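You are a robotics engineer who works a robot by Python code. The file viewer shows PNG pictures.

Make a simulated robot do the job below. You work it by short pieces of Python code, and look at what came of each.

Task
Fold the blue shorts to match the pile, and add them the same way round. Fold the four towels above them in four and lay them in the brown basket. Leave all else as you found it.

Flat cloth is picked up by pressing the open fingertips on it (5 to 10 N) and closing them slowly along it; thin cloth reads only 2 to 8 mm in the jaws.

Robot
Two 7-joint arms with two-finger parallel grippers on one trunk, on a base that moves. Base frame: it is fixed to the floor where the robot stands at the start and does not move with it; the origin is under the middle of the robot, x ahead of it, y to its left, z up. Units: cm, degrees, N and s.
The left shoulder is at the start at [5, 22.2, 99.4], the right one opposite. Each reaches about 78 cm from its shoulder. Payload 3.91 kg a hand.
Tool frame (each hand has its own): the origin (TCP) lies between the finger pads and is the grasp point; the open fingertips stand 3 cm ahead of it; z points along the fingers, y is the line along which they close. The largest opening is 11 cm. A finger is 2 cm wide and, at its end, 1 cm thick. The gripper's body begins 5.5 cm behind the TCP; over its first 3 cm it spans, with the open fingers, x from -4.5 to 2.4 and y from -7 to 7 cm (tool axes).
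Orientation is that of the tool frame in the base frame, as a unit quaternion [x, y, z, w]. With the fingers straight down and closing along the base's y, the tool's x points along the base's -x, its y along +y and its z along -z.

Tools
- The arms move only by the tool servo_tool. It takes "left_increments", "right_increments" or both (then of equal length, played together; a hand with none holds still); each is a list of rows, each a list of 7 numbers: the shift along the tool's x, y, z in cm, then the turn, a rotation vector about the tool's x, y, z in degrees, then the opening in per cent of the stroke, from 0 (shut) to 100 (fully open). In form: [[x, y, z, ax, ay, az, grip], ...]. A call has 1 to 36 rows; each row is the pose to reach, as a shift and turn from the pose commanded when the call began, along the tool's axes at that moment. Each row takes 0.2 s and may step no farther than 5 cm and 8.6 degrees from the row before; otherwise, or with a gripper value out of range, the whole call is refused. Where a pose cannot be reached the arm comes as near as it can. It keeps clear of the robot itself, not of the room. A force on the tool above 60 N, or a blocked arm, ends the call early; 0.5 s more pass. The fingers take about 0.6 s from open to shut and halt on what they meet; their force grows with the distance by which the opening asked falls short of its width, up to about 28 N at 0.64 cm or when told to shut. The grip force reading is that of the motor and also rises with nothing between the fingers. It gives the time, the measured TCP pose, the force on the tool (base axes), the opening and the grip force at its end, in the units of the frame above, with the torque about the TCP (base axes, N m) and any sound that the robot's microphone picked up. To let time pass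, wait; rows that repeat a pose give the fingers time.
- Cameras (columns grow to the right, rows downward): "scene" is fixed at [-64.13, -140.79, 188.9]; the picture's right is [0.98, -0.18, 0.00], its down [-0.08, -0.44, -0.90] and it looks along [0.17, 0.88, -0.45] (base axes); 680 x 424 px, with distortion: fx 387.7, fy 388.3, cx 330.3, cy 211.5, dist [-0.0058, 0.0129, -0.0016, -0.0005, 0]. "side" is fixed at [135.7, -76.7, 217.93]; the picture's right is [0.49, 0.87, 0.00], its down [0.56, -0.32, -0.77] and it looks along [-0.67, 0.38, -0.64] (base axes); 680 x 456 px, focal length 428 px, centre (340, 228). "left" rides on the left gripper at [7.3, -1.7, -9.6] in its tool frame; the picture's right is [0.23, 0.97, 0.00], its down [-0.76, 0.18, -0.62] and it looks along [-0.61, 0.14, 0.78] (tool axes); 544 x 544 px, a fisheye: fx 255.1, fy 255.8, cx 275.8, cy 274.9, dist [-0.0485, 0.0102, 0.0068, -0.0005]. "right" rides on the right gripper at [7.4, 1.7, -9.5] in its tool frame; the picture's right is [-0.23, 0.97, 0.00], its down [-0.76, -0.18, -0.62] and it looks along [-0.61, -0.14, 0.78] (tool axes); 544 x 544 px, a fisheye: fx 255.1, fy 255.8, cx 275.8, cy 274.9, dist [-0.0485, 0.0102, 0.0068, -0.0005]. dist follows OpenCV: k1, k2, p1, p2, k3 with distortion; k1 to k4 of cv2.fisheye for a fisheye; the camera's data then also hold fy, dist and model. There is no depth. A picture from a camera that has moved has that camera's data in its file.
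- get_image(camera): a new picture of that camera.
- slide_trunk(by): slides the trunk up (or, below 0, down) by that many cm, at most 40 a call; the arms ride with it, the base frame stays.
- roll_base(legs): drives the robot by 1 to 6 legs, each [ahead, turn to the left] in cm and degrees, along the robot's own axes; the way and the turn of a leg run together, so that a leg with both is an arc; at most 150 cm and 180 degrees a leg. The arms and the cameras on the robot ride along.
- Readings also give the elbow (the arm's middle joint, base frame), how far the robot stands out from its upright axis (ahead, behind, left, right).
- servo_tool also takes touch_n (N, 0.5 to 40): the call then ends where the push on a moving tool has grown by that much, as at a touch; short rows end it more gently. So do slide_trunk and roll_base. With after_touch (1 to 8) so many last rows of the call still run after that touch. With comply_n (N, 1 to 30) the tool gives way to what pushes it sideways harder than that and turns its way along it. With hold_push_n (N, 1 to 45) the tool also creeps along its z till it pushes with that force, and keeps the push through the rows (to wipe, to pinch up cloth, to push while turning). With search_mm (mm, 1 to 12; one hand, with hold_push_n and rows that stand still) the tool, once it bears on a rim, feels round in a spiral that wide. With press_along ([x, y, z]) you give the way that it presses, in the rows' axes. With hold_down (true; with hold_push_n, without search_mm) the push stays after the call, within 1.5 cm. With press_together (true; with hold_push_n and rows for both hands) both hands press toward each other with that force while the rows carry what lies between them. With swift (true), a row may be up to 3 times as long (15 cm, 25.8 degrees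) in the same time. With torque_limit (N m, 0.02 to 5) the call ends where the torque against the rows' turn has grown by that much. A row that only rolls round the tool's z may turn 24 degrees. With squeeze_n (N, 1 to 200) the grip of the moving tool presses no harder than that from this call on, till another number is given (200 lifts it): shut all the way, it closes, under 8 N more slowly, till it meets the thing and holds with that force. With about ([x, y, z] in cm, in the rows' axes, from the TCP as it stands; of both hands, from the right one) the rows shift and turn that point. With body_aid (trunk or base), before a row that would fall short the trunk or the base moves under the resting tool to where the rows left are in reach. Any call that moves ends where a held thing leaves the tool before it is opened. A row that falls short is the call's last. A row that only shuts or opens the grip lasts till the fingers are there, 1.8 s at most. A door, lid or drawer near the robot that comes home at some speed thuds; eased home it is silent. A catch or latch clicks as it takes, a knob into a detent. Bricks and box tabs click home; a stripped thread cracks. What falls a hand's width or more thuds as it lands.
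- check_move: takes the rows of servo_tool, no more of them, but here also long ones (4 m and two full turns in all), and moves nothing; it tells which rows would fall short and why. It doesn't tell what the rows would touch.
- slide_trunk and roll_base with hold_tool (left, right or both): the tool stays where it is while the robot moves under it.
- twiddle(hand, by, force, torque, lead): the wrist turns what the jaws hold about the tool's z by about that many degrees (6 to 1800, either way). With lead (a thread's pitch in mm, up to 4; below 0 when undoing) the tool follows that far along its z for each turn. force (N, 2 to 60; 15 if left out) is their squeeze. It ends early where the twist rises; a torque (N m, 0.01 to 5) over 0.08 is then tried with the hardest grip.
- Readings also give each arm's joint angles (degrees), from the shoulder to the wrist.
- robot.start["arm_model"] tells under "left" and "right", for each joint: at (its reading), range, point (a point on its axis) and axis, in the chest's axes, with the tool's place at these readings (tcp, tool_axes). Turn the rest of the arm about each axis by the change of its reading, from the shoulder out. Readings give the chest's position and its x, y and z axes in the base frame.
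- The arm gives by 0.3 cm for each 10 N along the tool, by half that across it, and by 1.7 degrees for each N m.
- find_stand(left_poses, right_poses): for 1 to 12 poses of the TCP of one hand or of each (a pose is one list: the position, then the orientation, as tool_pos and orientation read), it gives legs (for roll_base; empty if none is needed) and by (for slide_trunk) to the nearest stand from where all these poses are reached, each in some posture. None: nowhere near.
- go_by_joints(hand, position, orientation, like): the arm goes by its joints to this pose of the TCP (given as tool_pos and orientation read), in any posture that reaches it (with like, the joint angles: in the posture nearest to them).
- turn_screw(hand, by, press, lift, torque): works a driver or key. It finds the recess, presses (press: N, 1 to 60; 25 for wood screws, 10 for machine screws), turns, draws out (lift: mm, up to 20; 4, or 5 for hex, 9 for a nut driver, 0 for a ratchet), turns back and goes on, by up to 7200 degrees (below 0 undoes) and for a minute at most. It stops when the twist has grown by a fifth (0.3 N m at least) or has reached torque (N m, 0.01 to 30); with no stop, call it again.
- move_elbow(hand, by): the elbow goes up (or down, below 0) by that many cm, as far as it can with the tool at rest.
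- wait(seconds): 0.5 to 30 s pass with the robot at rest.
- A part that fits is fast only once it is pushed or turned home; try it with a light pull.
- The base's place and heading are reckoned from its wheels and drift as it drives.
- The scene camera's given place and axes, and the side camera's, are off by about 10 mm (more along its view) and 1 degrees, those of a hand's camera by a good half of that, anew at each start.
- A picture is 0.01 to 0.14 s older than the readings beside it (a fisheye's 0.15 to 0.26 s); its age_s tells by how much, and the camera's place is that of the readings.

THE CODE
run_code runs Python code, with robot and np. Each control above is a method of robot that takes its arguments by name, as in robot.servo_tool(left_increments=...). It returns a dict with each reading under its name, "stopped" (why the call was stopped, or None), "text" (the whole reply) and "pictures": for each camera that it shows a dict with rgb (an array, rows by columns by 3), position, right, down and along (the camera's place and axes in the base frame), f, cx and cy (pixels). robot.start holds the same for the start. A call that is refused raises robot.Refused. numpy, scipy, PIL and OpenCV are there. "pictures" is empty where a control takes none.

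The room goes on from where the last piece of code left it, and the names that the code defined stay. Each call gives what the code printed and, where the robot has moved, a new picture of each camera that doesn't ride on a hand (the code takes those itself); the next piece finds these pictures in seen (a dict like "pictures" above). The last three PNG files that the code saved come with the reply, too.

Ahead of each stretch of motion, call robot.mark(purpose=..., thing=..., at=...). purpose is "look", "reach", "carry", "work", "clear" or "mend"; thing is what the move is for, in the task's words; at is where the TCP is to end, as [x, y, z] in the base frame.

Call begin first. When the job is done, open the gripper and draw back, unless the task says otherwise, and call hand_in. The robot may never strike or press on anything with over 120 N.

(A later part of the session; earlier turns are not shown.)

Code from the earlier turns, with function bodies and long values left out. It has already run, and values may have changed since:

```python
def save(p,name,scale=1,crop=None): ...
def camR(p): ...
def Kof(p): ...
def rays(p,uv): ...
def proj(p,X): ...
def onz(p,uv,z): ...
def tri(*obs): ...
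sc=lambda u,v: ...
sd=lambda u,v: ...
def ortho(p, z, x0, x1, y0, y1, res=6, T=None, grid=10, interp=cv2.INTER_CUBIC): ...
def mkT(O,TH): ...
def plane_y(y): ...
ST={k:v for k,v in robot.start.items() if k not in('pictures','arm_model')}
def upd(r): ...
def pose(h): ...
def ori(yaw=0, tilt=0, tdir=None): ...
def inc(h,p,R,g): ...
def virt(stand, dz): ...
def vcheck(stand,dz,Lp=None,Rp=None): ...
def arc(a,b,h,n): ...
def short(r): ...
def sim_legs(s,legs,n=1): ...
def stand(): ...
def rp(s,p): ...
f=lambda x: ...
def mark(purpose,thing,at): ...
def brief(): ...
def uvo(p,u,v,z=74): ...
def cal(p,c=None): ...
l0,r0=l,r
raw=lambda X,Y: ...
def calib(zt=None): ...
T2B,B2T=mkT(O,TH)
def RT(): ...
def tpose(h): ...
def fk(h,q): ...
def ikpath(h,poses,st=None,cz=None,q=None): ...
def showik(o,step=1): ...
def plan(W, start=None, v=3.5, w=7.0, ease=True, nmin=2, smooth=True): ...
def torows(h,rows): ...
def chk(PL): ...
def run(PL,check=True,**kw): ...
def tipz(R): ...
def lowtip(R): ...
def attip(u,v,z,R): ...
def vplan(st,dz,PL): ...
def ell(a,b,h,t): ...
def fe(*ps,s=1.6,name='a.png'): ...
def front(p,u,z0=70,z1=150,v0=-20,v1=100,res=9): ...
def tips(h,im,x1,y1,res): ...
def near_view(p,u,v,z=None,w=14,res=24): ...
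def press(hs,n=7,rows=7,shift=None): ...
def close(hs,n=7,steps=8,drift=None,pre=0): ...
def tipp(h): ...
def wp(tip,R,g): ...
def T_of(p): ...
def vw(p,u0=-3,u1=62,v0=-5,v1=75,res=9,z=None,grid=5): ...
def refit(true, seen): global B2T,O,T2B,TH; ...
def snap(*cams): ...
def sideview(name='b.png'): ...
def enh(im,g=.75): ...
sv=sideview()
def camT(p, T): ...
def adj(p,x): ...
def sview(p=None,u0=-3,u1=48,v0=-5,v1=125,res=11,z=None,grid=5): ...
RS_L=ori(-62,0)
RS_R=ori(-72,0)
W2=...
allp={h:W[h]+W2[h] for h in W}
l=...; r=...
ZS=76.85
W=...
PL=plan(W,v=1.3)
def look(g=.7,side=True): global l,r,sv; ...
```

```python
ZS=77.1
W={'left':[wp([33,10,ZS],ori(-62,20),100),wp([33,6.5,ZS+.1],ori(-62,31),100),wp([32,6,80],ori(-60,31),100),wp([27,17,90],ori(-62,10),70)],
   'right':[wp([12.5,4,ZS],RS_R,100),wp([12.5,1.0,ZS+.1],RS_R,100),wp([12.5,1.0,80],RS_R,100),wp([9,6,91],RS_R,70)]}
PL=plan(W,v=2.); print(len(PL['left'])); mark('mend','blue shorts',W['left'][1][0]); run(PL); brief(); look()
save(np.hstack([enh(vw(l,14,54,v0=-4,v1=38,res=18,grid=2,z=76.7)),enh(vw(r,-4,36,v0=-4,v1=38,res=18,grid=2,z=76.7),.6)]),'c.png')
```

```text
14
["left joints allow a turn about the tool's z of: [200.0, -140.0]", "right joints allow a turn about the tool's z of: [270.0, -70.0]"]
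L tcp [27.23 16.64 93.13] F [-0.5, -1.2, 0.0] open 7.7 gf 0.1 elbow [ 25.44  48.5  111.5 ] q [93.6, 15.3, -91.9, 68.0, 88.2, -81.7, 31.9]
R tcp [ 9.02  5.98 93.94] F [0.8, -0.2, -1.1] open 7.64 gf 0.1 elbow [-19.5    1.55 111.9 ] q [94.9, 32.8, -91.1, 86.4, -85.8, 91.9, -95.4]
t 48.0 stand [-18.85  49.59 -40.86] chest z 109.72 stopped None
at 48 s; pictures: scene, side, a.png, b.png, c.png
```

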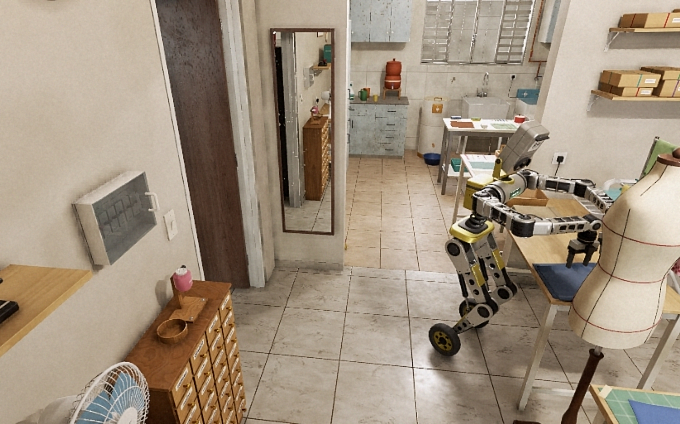

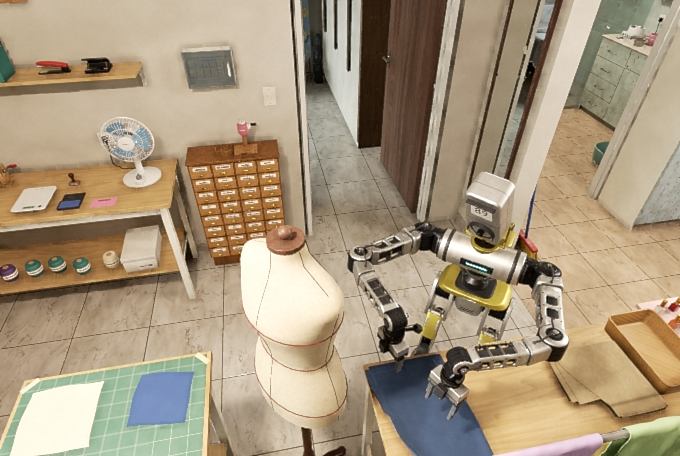

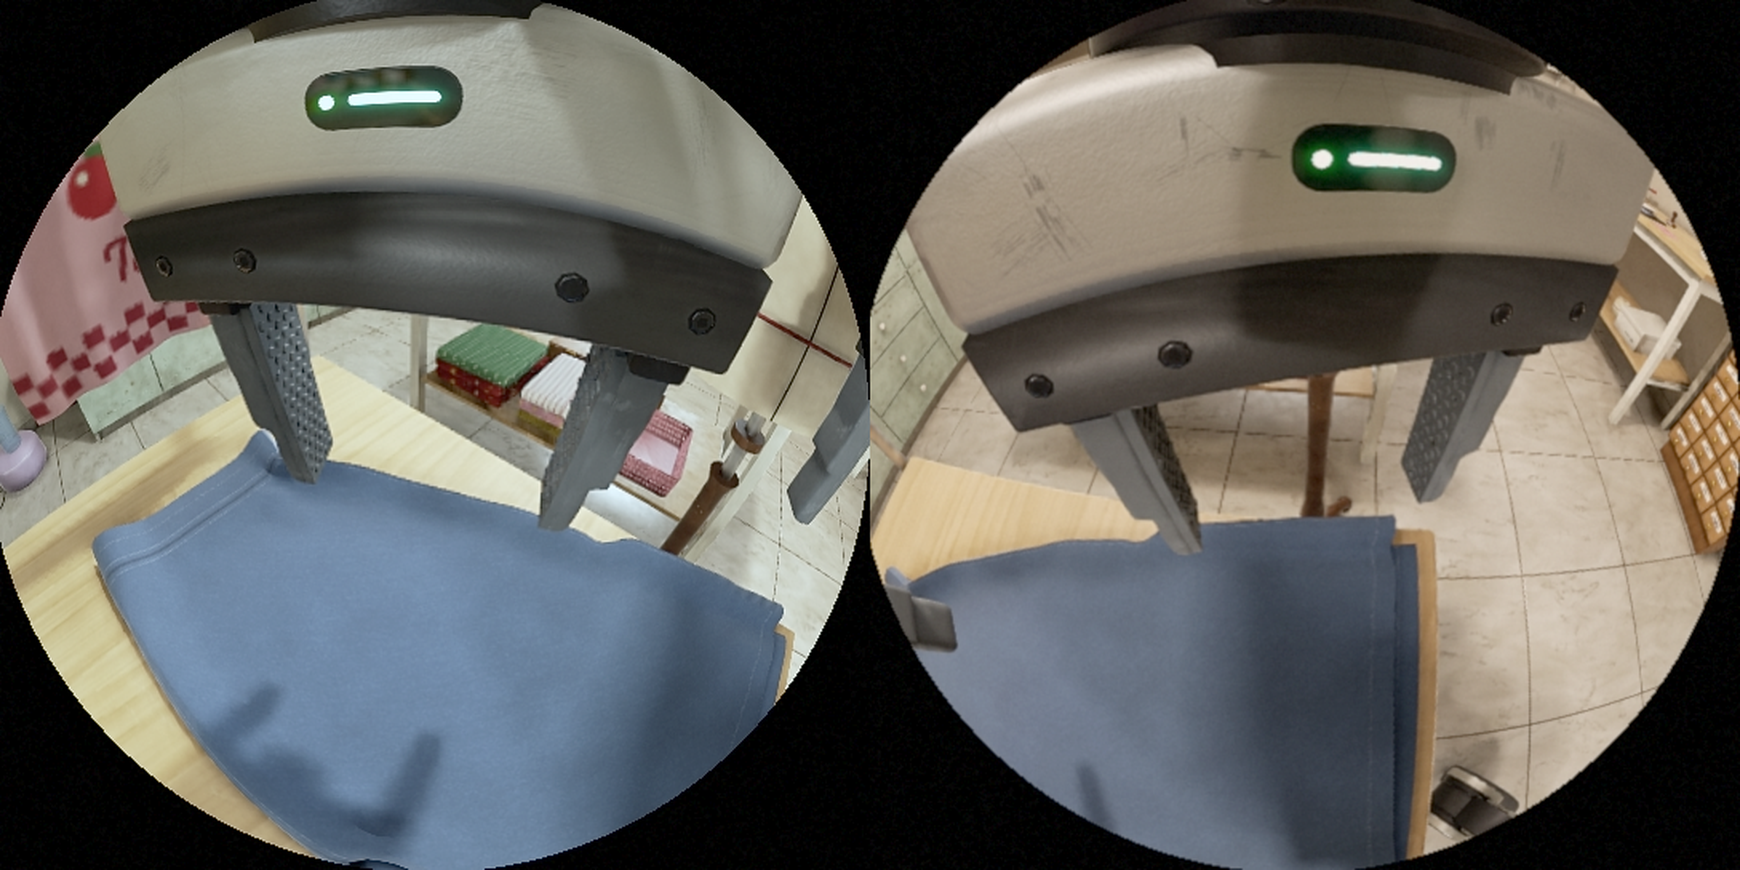

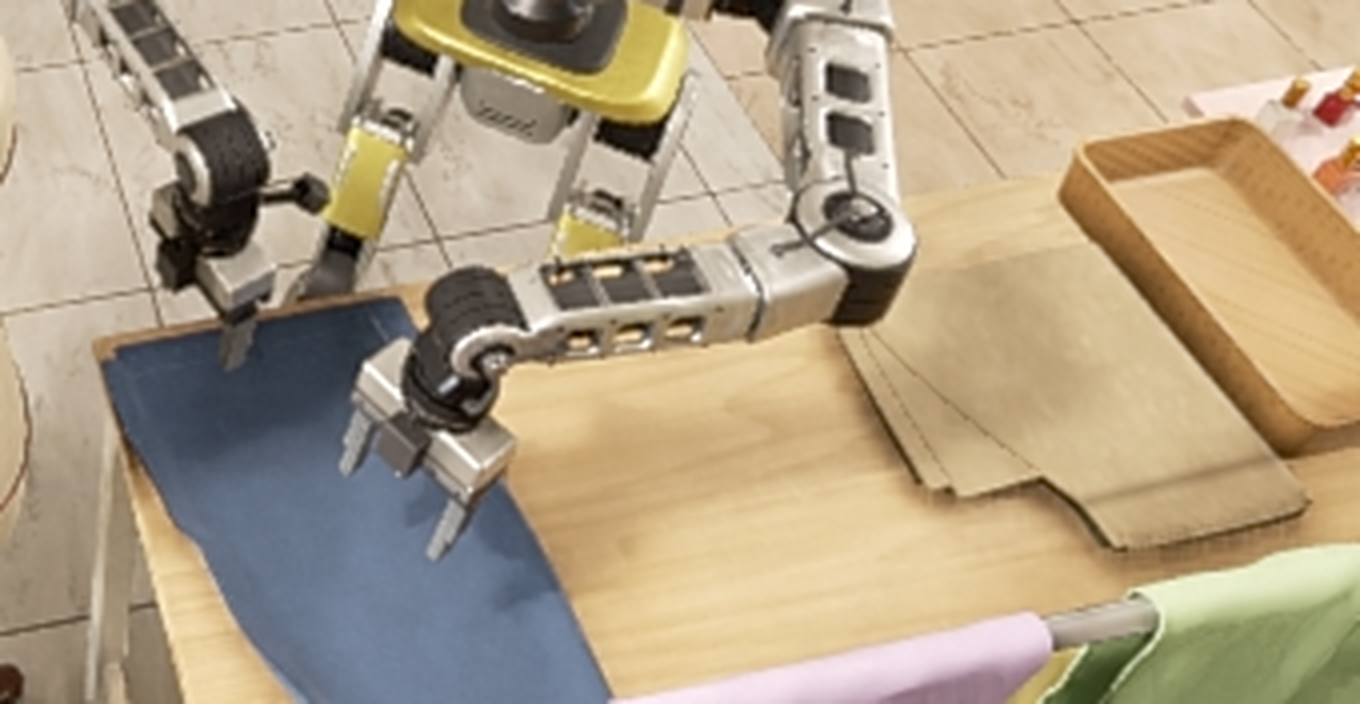

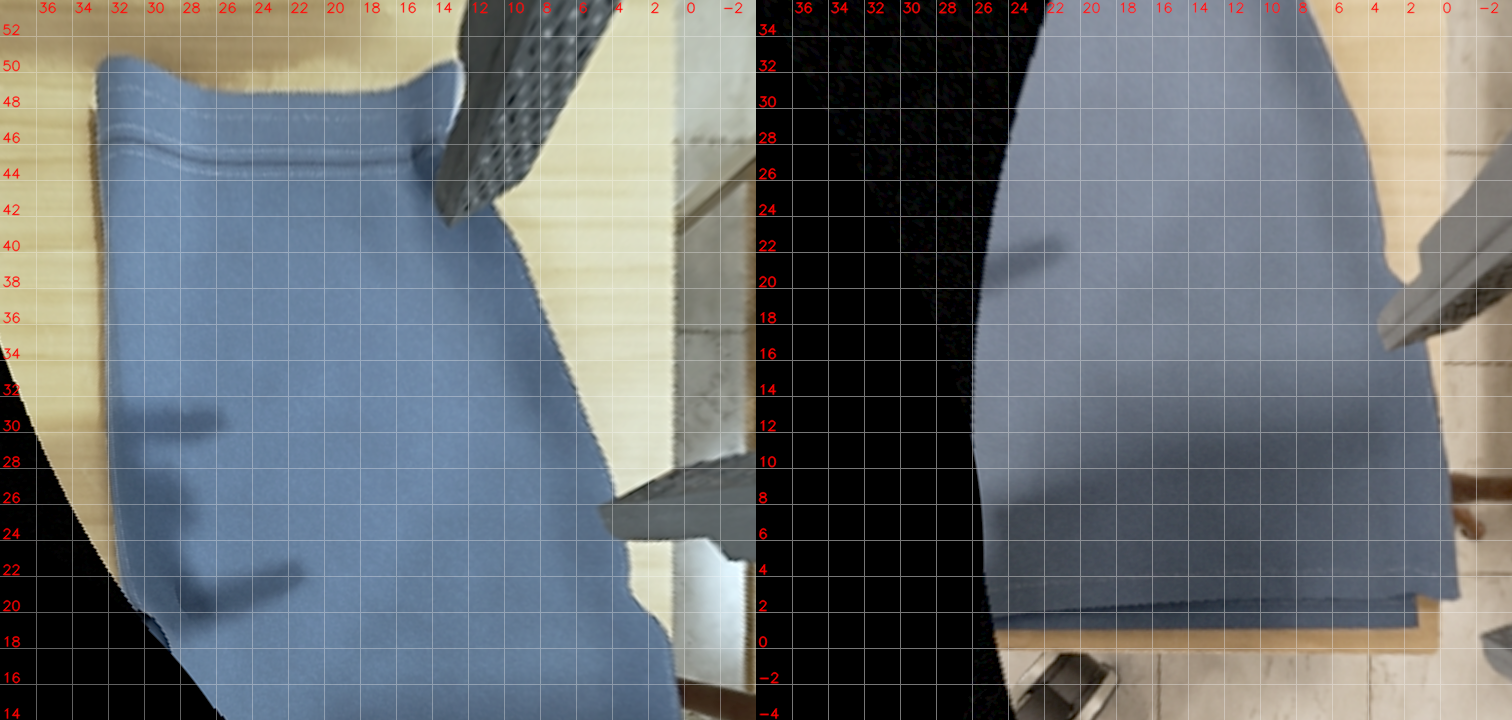

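```python
RP=ori(-90,17)
pl,pr=np.array([21.7,28.8,76.7]),np.array([21.7,7.8,76.7])
def inrobot(st,x,y,z): return np.array([*rp(st,(x,y)),z])
s0=stand(); st=sim_legs(s0,[[0,65]])[-1]
Rm=ori(s0[2]-88,0)
W={'left':[wp(pl+[0,0,6],RP,60),wp(pl,RP,60),wp(pl+[1,0,15],ori(-90,17),0),wp(pl+[4,1,28],ori(-100,12),0),wp(inrobot(s0,48,15,108),Rm,0)],
   'right':[wp(pr+[0,0,6],RP,60),wp(pr,RP,60),wp(pr+[0,0,15],ori(-90,22),0),wp(pr+[0,1.5,28],ori(-100,20),0),wp(inrobot(s0,48.7,-6,108),Rm,0)]}
print(chk(W)); q={}
for h in W: o=ikpath(h,W[h]); showik(o); q[h]=o[-1]['q']
def lay(v): return [wp([38,v,106],ori(-90,30,0),0),wp([30,v,97],ori(-90,30,0),0),wp([20,v,87],ori(-90,35,0),0),wp([13.5,v,79.5],ori(-90,42,0),0)]
W2={'left':lay(95.5),'right':lay(74.5)}
print(st,vplan(st,0,W2))
for h in W2: showik(ikpath(h,W2[h],st,q=q[h]))
```

```text
ok
[ 86  42 -96 110  78 -67  21] err 0.0 elbow [ 29.  62. 108.] wrist [ 22.  34. 104.]
[  80   41 -100  107   71  -61   21] err 0.0 elbow [ 29.  61. 105.] wrist [22. 34. 98.]
[ 95  43 -90 109  90 -76  18] err 0.0 elbow [ 29.  62. 112.] wrist [ 23.  34. 113.]
[108  39 -83  92 106 -95  -2] err 0.0 elbow [ 28.  61. 117.] wrist [ 26.  33. 126.]
[ 111   29  -84   78  106 -110  -36] err 0.0 elbow [ 27.  57. 120.] wrist [ 27.  30. 130.]
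[  88    3 -100   54 -102   84  -78] err 0.0 elbow [ -7.  10. 109.] wrist [ 22.  13. 104.]
[  82    0 -103   48 -105   78  -78] err 0.0 elbow [ -6.  12. 105.] wrist [22. 13. 98.]
[  98    3  -98   57 -101   92  -77] err 0.0 elbow [ -7.  11. 113.] wrist [ 22.  15. 112.]
[109  -6 -93  39 -94 106 -80] err 0.0 elbow [ -5.  15. 119.] wrist [ 23.  16. 126.]
[109  14 -80  68 -78 110 -34] err 0.0 elbow [-12.   7. 120.] wrist [ 14.  13. 130.]
[-18.85  49.59  24.14] ok
[ 103   15  -81   29   91  -78 -100] err 0.0 elbow [  0.  89. 117.] wrist [ 27.  95. 125.]
[ 94  42 -84  75  86 -69 -80] err 0.0 elbow [ -9.  98. 112.] wrist [ 19.  96. 116.]
[ 82  64 -89 104  73 -52 -69] err 0.0 elbow [-21. 102. 108.] wrist [  7.  96. 105.]
[ 68  76 -94 114  53 -31 -59] err 0.0 elbow [-28. 101. 106.] wrist [-1. 96. 96.]
[ 109   -7  -93   43 -102   92  -18] err 0.0 elbow [ 18.  48. 119.] wrist [ 27.  74. 125.]
[ 104   -1  -96   72 -105   91    6] err 0.0 elbow [ 20.  46. 116.] wrist [ 19.  74. 116.]
[  96   -8 -105   87 -114   93   31] err 0.0 elbow [ 19.  49. 112.] wrist [  7.  74. 105.]
[  87  -20 -115   86 -121   96   47] err 0.0 elbow [ 15.  53. 108.] wrist [-1. 74. 96.]
at 48 s; pictures: scene, side
```

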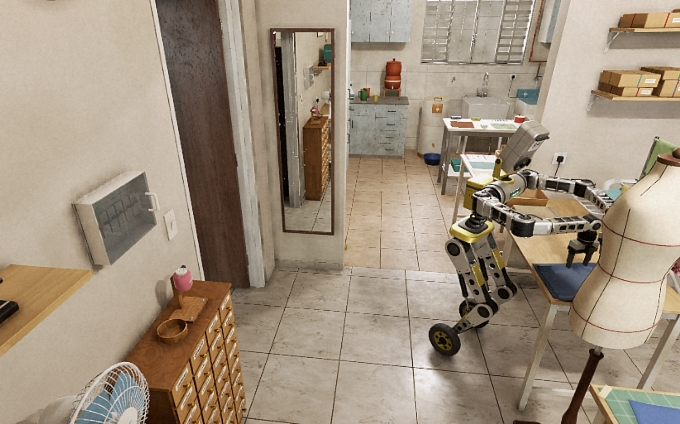

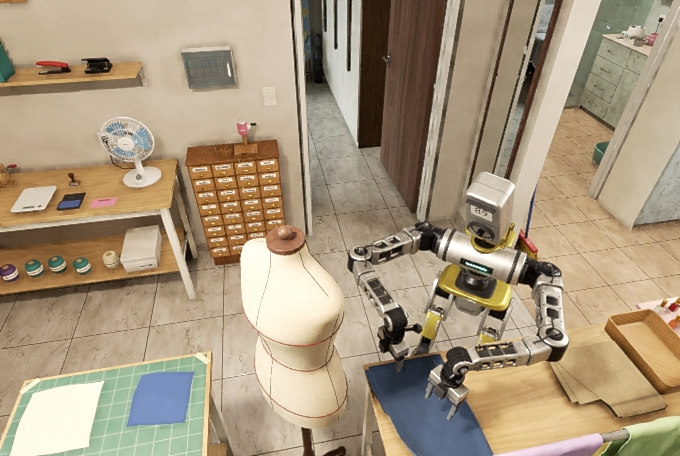

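```python
pl,pr=np.array([21.7,27.6,76.7]),np.array([21.7,7.6,76.7])
W={'left':[wp(pl+[.5,-1,5],RP,62),wp(pl+[0,0,.9],RP,62)],'right':[wp(pr+[-1,0,5],RP,62),wp(pr+[0,0,.9],RP,62)]}
mark('reach','blue shorts',W['left'][-1][0]); PL=plan(W); print(len(PL['left'])); run(PL)
mark('work','blue shorts',W['left'][-1][0]-[0,0,1])
press(['left','right'],n=9,rows=7); brief(); print(tipp('left'),tipp('right'))
pre=0 if min(ST['left_wrist_force'][2],ST['right_wrist_force'][2])>6 else 4
close(['left','right'],n=9,steps=10,pre=pre); brief(); print(tipp('left'),tipp('right')); look()
```

```text
8
["left joints allow a turn about the tool's z of: [190.0, -160.0]", "right joints allow a turn about the tool's z of: [250.0, -90.0]"]
["left joints allow a turn about the tool's z of: [200.0, -160.0]", "right joints allow a turn about the tool's z of: [260.0, -90.0]"]
L tcp [21.66 27.64 79.52] F [1.2, 0.5, 7.9] open 6.81 gf 0.3 elbow [ 28.8   60.18 104.9 ] q [80.3, 38.5, -100.3, 104.2, 72.1, -60.2, 20.9]
R tcp [21.77  7.59 79.52] F [-1.0, 1.9, 9.6] open 6.76 gf 0.8 elbow [ -6.12  11.81 104.8 ] q [81.9, -0.1, -102.6, 47.0, -104.8, 78.0, -79.3]
t 51.9 stand [-18.85  49.6  -40.86] chest z 109.39 stopped None
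[21.66 27.67 76.37] [21.77  7.61 76.37]
["left joints allow a turn about the tool's z of: [200.0, -160.0]", "right joints allow a turn about the tool's z of: [260.0, -90.0]"]
L tcp [21.65 27.47 79.68] F [0.4, 0.5, 9.2] open 1.09 gf 25.3 elbow [ 28.8   60.18 104.9 ] q [80.2, 38.5, -100.0, 104.2, 71.9, -60.1, 21.0]
R tcp [21.71  7.67 79.55] F [-0.1, 1.0, 10.0] open 1.09 gf 25.9 elbow [ -6.18  11.69 104.8 ] q [82.1, 0.2, -102.7, 47.9, -104.9, 77.9, -78.6]
t 56.0 stand [-18.85  49.59 -40.86] chest z 109.38 stopped None
[21.66 27.47 76.53] [21.72  7.68 76.4 ]
at 56 s; pictures: scene, side, a.png, b.png
```

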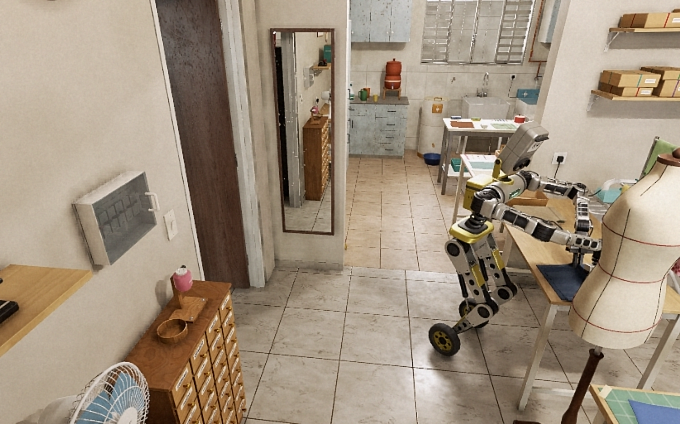

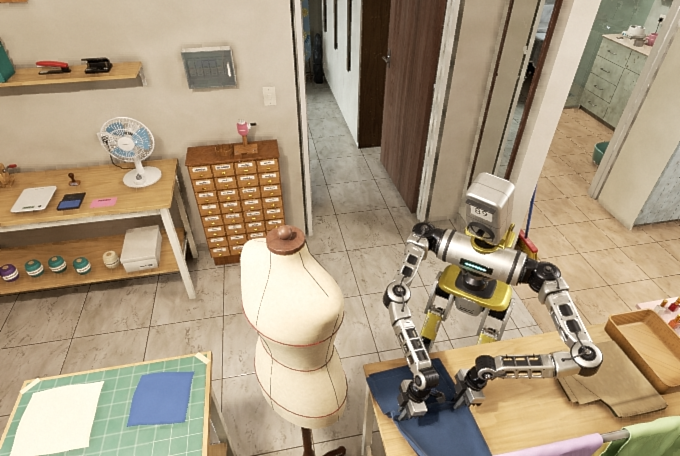

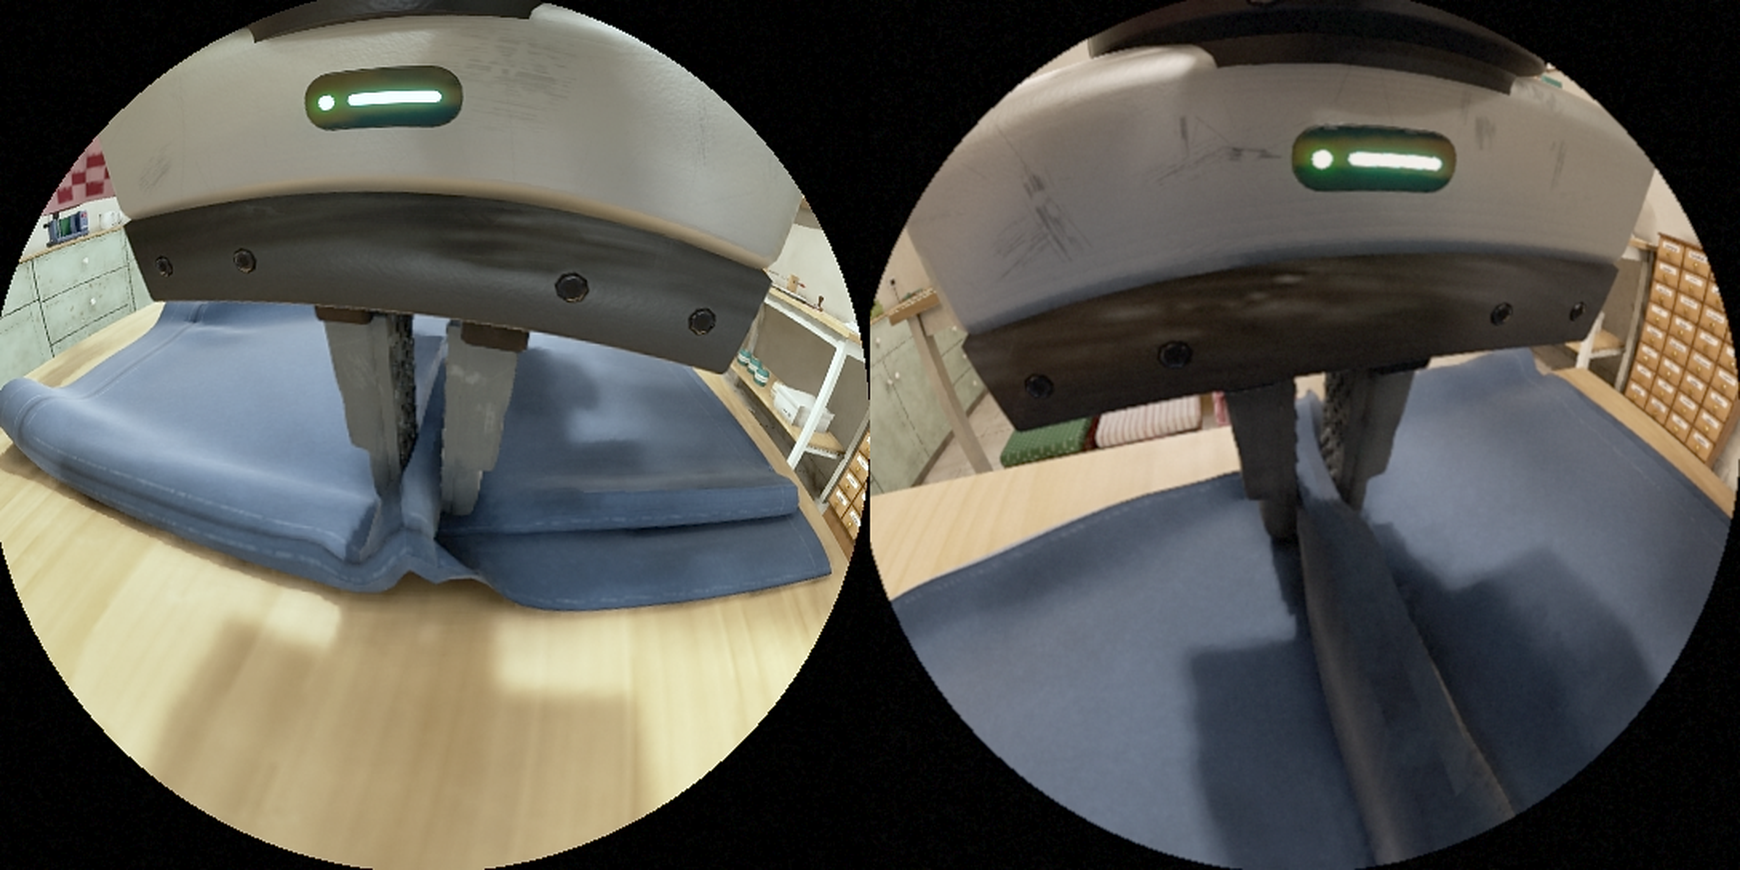

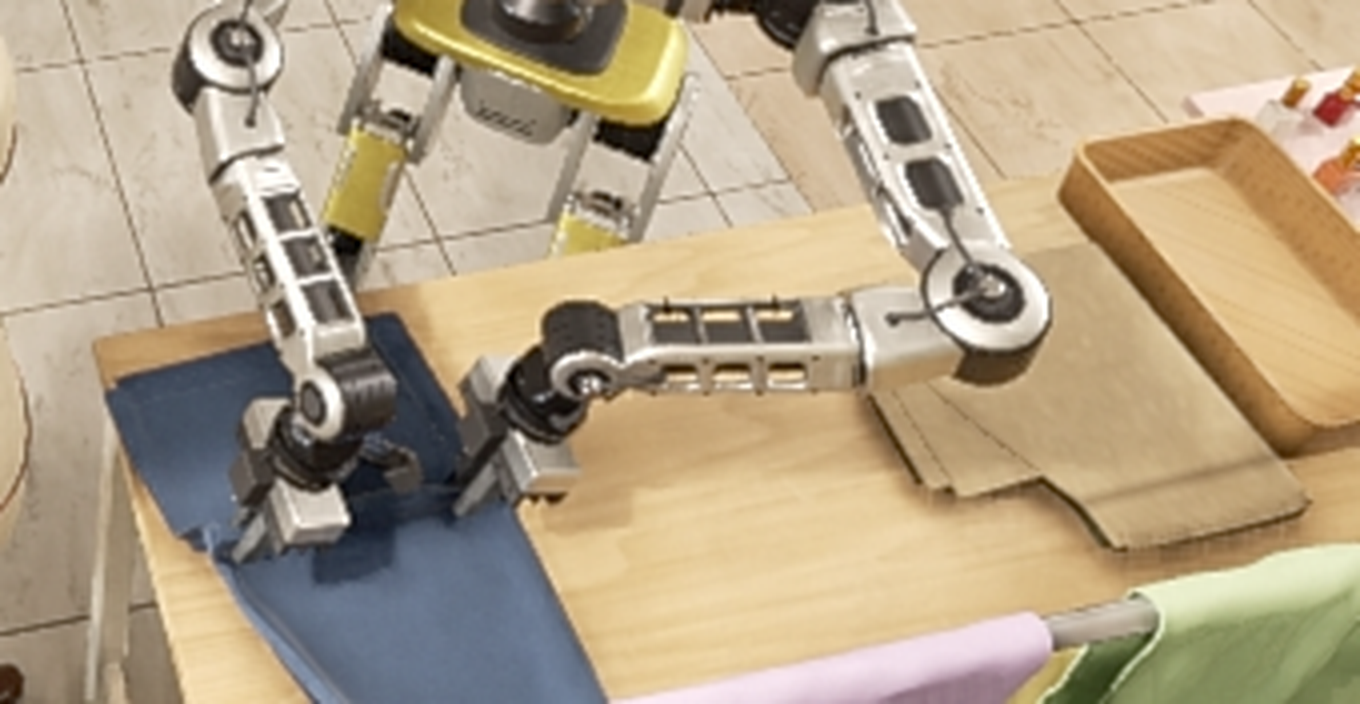

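```python
W={'left':[wp(pl+[.3,0,9],RP,0)],'right':[wp(pr+[0,0,9],ori(-90,20),0)]}
mark('carry','blue shorts',[13,93,82]); PL=plan(W,v=2.2); print(len(PL['left'])); run(PL); brief(); look()
save(snap('scene'),'c.png',8,(500,210,620,320))
```

```text
6
["left joints allow a turn about the tool's z of: [190.0, -150.0]", "right joints allow a turn about the tool's z of: [250.0, -90.0]"]
L tcp [22.09 27.57 88.31] F [-0.4, 1.6, -2.2] open 0.81 gf 17.2 elbow [ 29.23  60.76 108.6 ] q [88.5, 40.3, -93.5, 107.4, 82.6, -70.7, 19.1]
R tcp [21.74  7.66 88.29] F [0.2, 1.1, -1.3] open 1.07 gf 24.9 elbow [ -6.62  10.56 109.7 ] q [91.4, 2.4, -100.3, 55.0, -102.3, 86.7, -77.1]
t 57.6 stand [-18.85  49.6  -40.86] chest z 109.37 stopped None
at 58 s; pictures: scene, side, a.png, b.png, c.png
```

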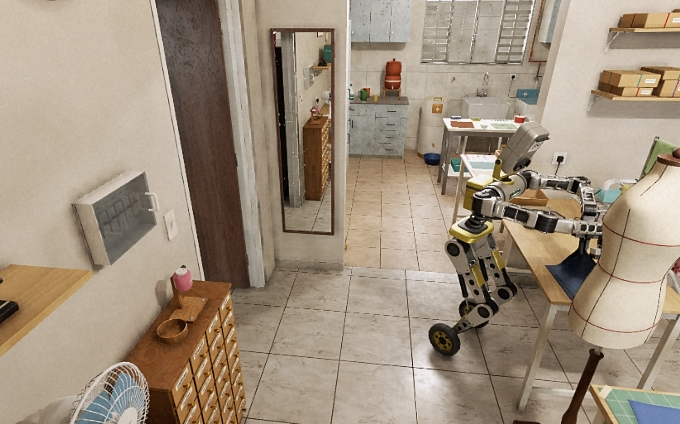

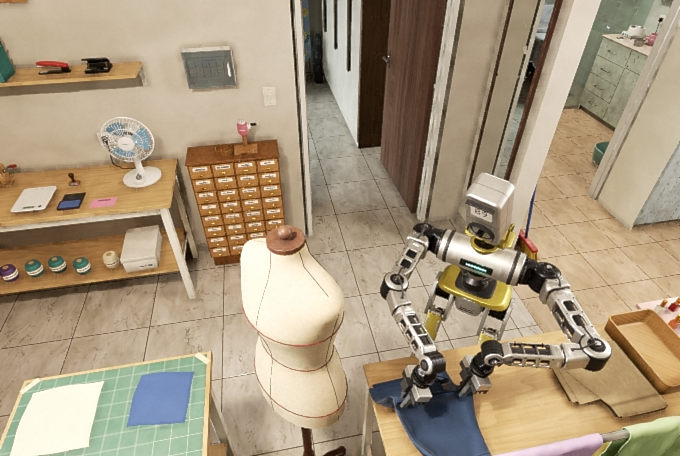

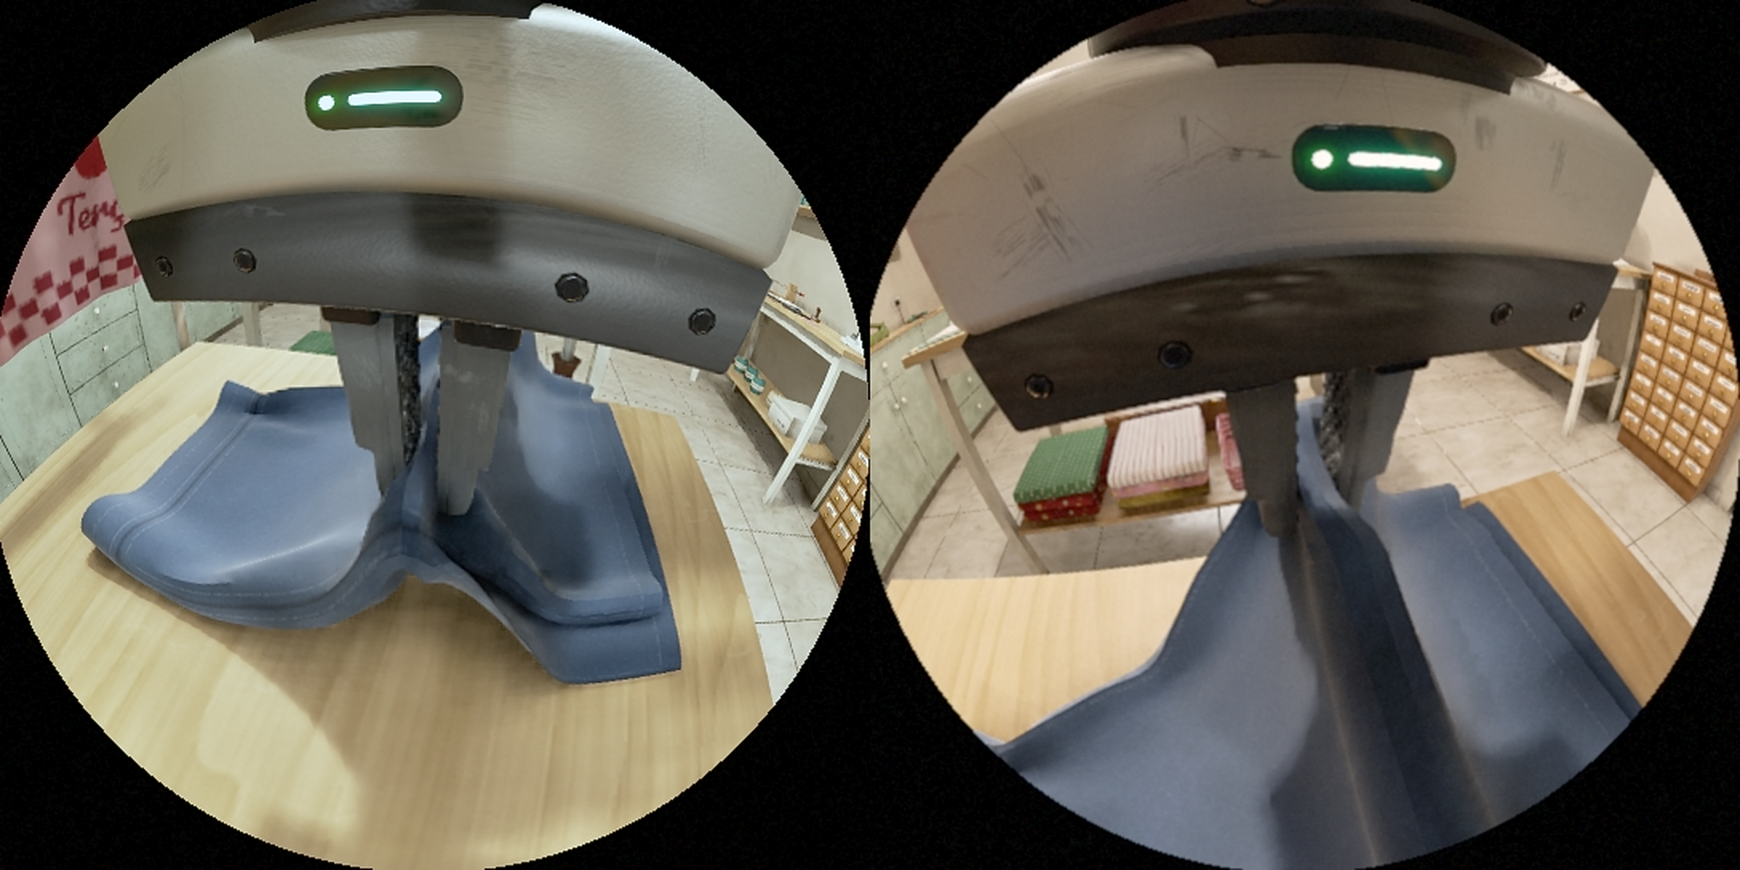

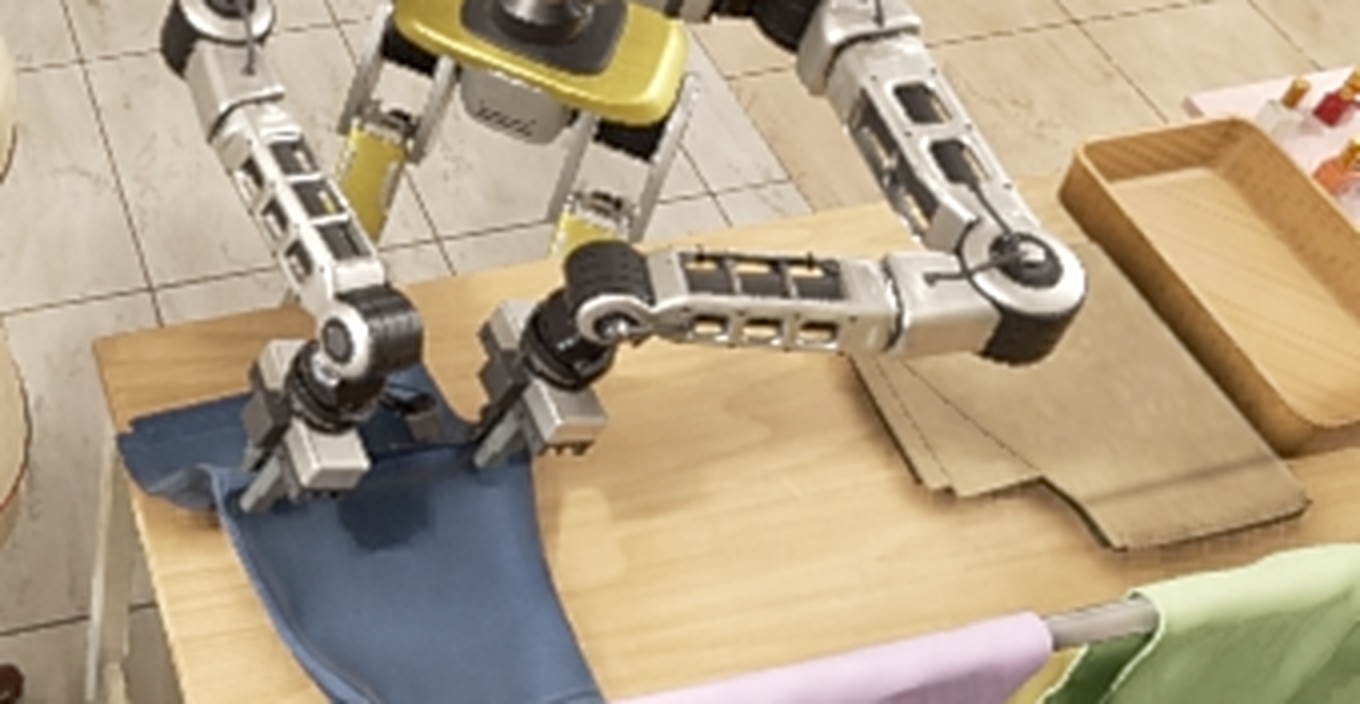

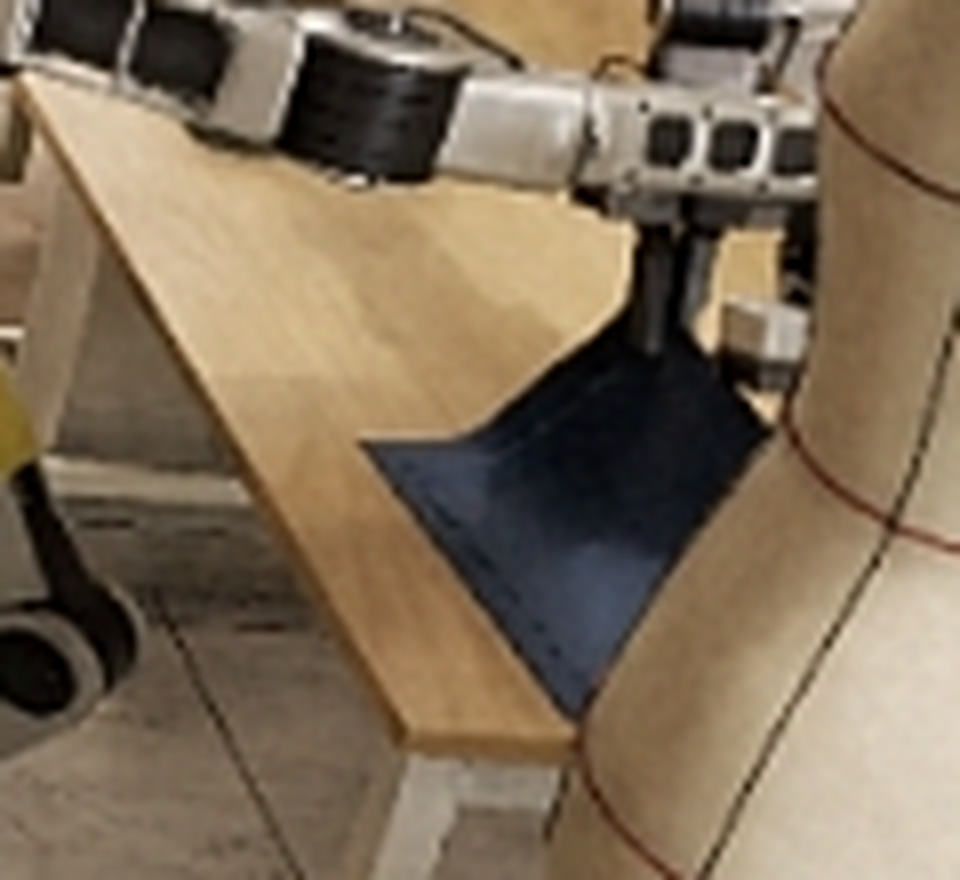

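```python
s0=stand(); Rm=ori(s0[2]-88,6)
W={'left':[wp(pl+[1,0,17],ori(-90,17),0),wp(pl+[2.5,.5,26],ori(-96,14),0),wp(inrobot(s0,48,14.5,106),Rm,0)],
   'right':[wp(pr+[0,0,17],ori(-90,22),0),wp(pr+[0.3,.8,26],ori(-96,20),0),wp(inrobot(s0,48.7,-5.4,106),Rm,0)]}
PL=plan(W,v=2.4,w=5); d=[np.linalg.norm((a[0]+lowtip(a[1]))-(b[0]+lowtip(b[1]))) for a,b in zip(PL['left'],PL['right'])]; print(len(d),np.round(d,1))
mark('carry','blue shorts',[13,93,82]); run(PL); brief()
if min(ST['left_opening'],ST['right_opening'])>.5:
    r_=upd(robot.roll_base(legs=[[0,65]])); brief()
look()
save(snap('scene'),'c.png',6,(480,150,640,320))
```

```text
16 [20.1 20.1 20.1 20.  20.  20.  19.9 19.8 19.7 19.5 19.3 19.1 19.1 19.3 19.7 19.9]
["left joints allow a turn about the tool's z of: [140.0, -210.0]", "right joints allow a turn about the tool's z of: [230.0, -130.0]"]
L tcp [ 26.51  28.72 109.02] F [-2.2, -0.6, -0.6] open 0.78 gf 15.6 elbow [ 27.53  57.26 117.7 ] q [107.7, 31.7, -81.2, 81.0, 106.5, -104.9, -34.3]
R tcp [ 14.06  13.23 109.06] F [1.4, 1.2, -2.1] open 1.04 gf 24.7 elbow [-12.42   8.96 122.4 ] q [116.5, 12.0, -95.8, 68.0, -69.7, 104.5, -36.1]
t 61.4 stand [-18.85  49.6  -40.86] chest z 109.38 stopped None
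L tcp [ 18.13  83.2  108.98] F [-1.1, -0.9, -1.3] open 0.75 gf 15.7 elbow [ -7.8   95.29 117.7 ] q [107.7, 31.6, -81.2, 80.9, 106.3, -104.9, -33.9]
R tcp [ 27.55  65.69 109.09] F [-0.3, 1.5, -1.4] open 1.04 gf 25.4 elbow [ 21.09  39.75 122.3 ] q [116.4, 11.9, -95.7, 67.6, -69.7, 104.7, -36.8]
t 64.8 stand [-19.21  49.48  26.24] chest z 109.38 stopped None
at 66 s; pictures: scene, side, a.png, b.png, c.png
```

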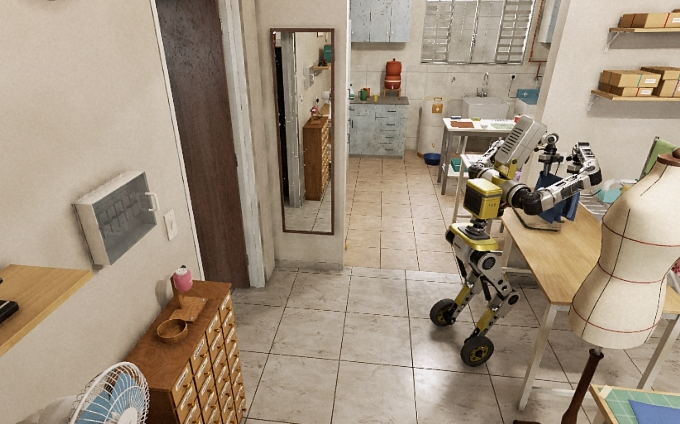

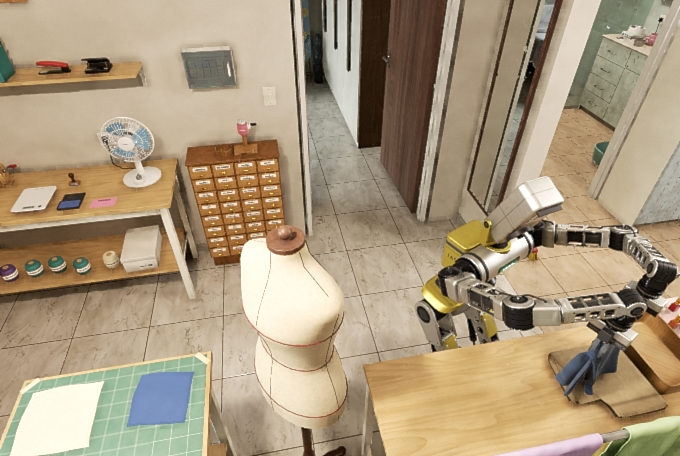

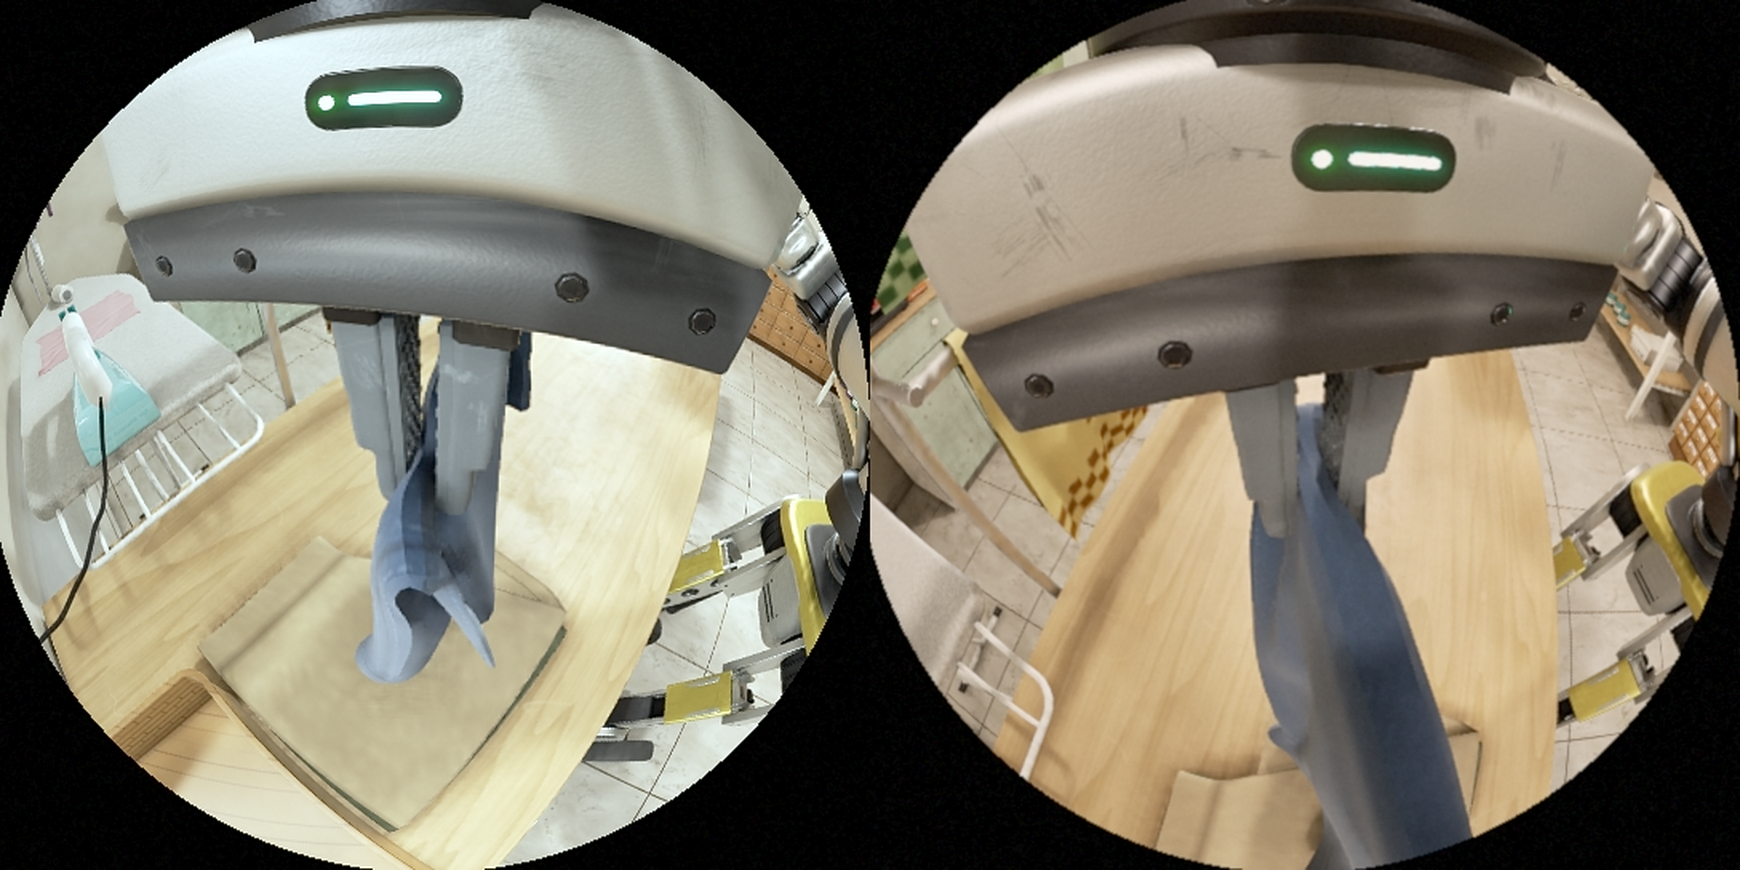

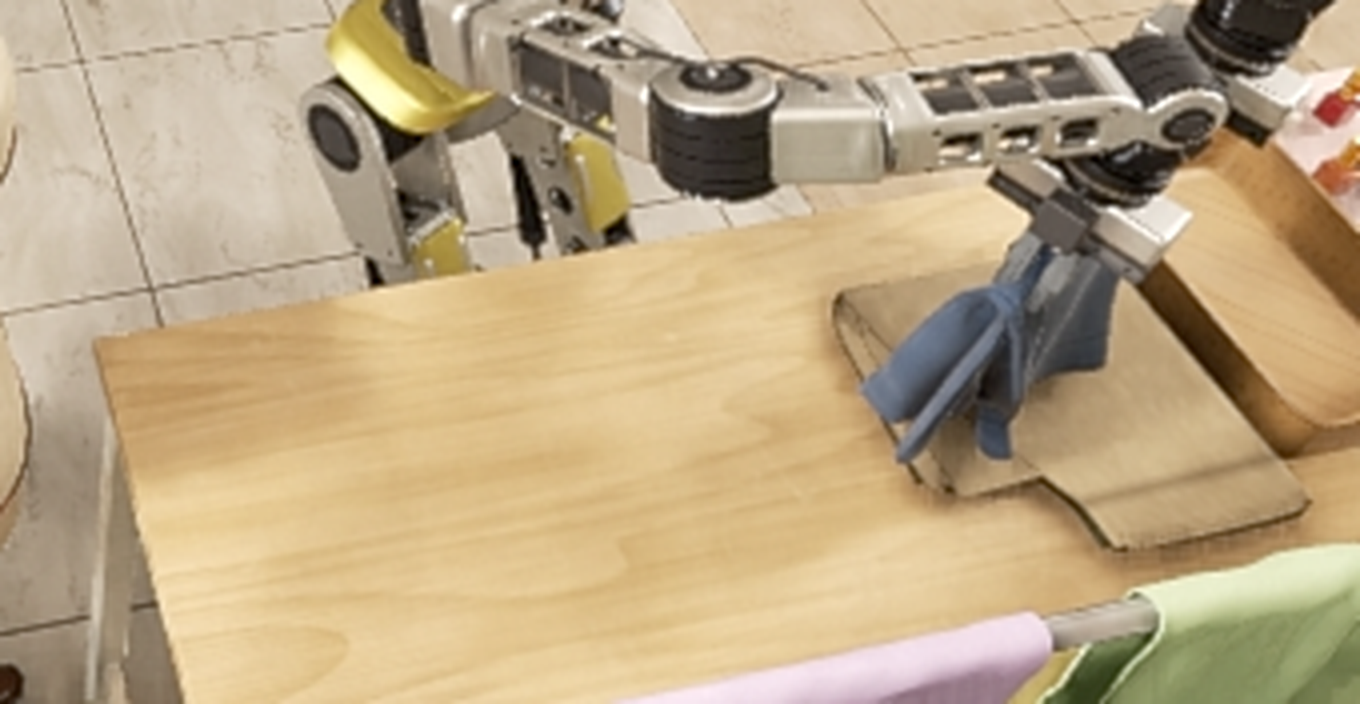

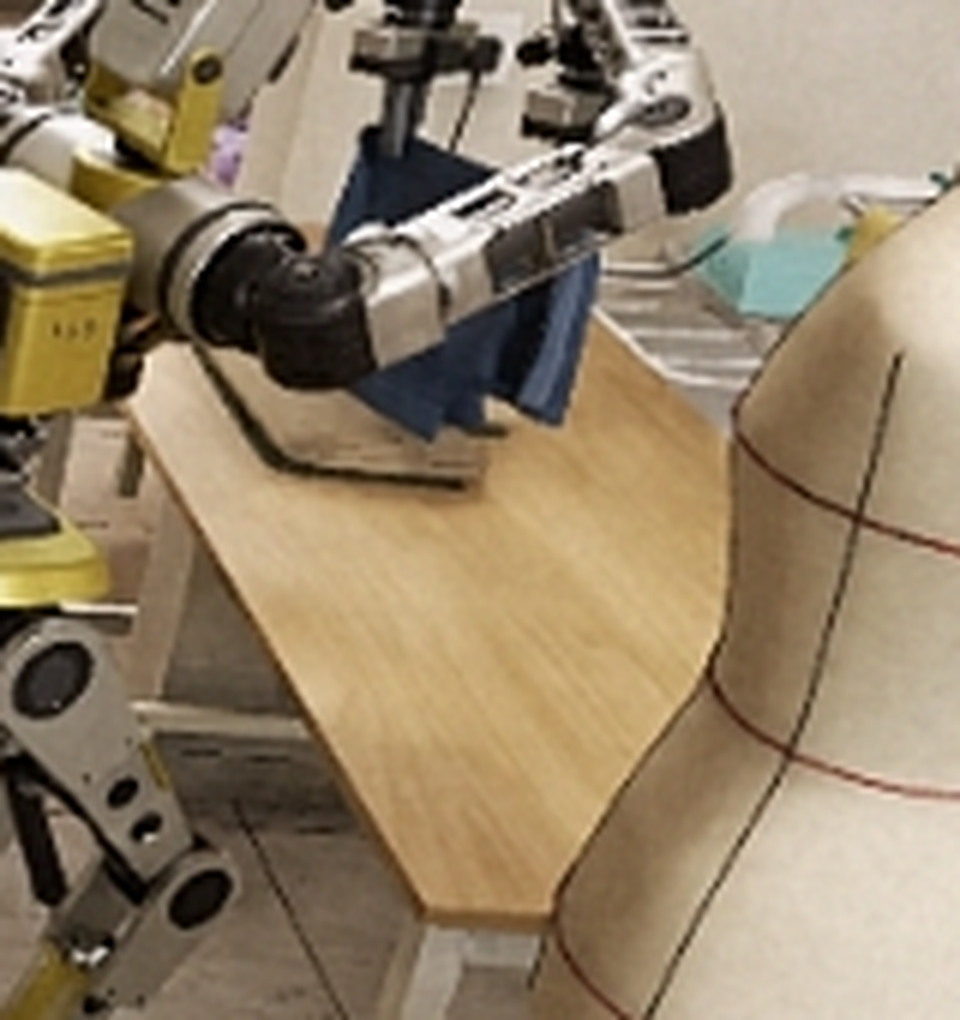

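```python
save(np.vstack([np.hstack([vw(l0,-3,45,60,110,res=14,z=77.6,grid=2),vw(l,-3,45,60,110,res=14,z=77.6,grid=2)])]),'a.png')
save(np.hstack([vw(l,-4,62,20,125,res=8),vw(r,-4,62,-5,100,res=8)]),'b.png')
```

```text
at 66 s; pictures: a.png, b.png
```

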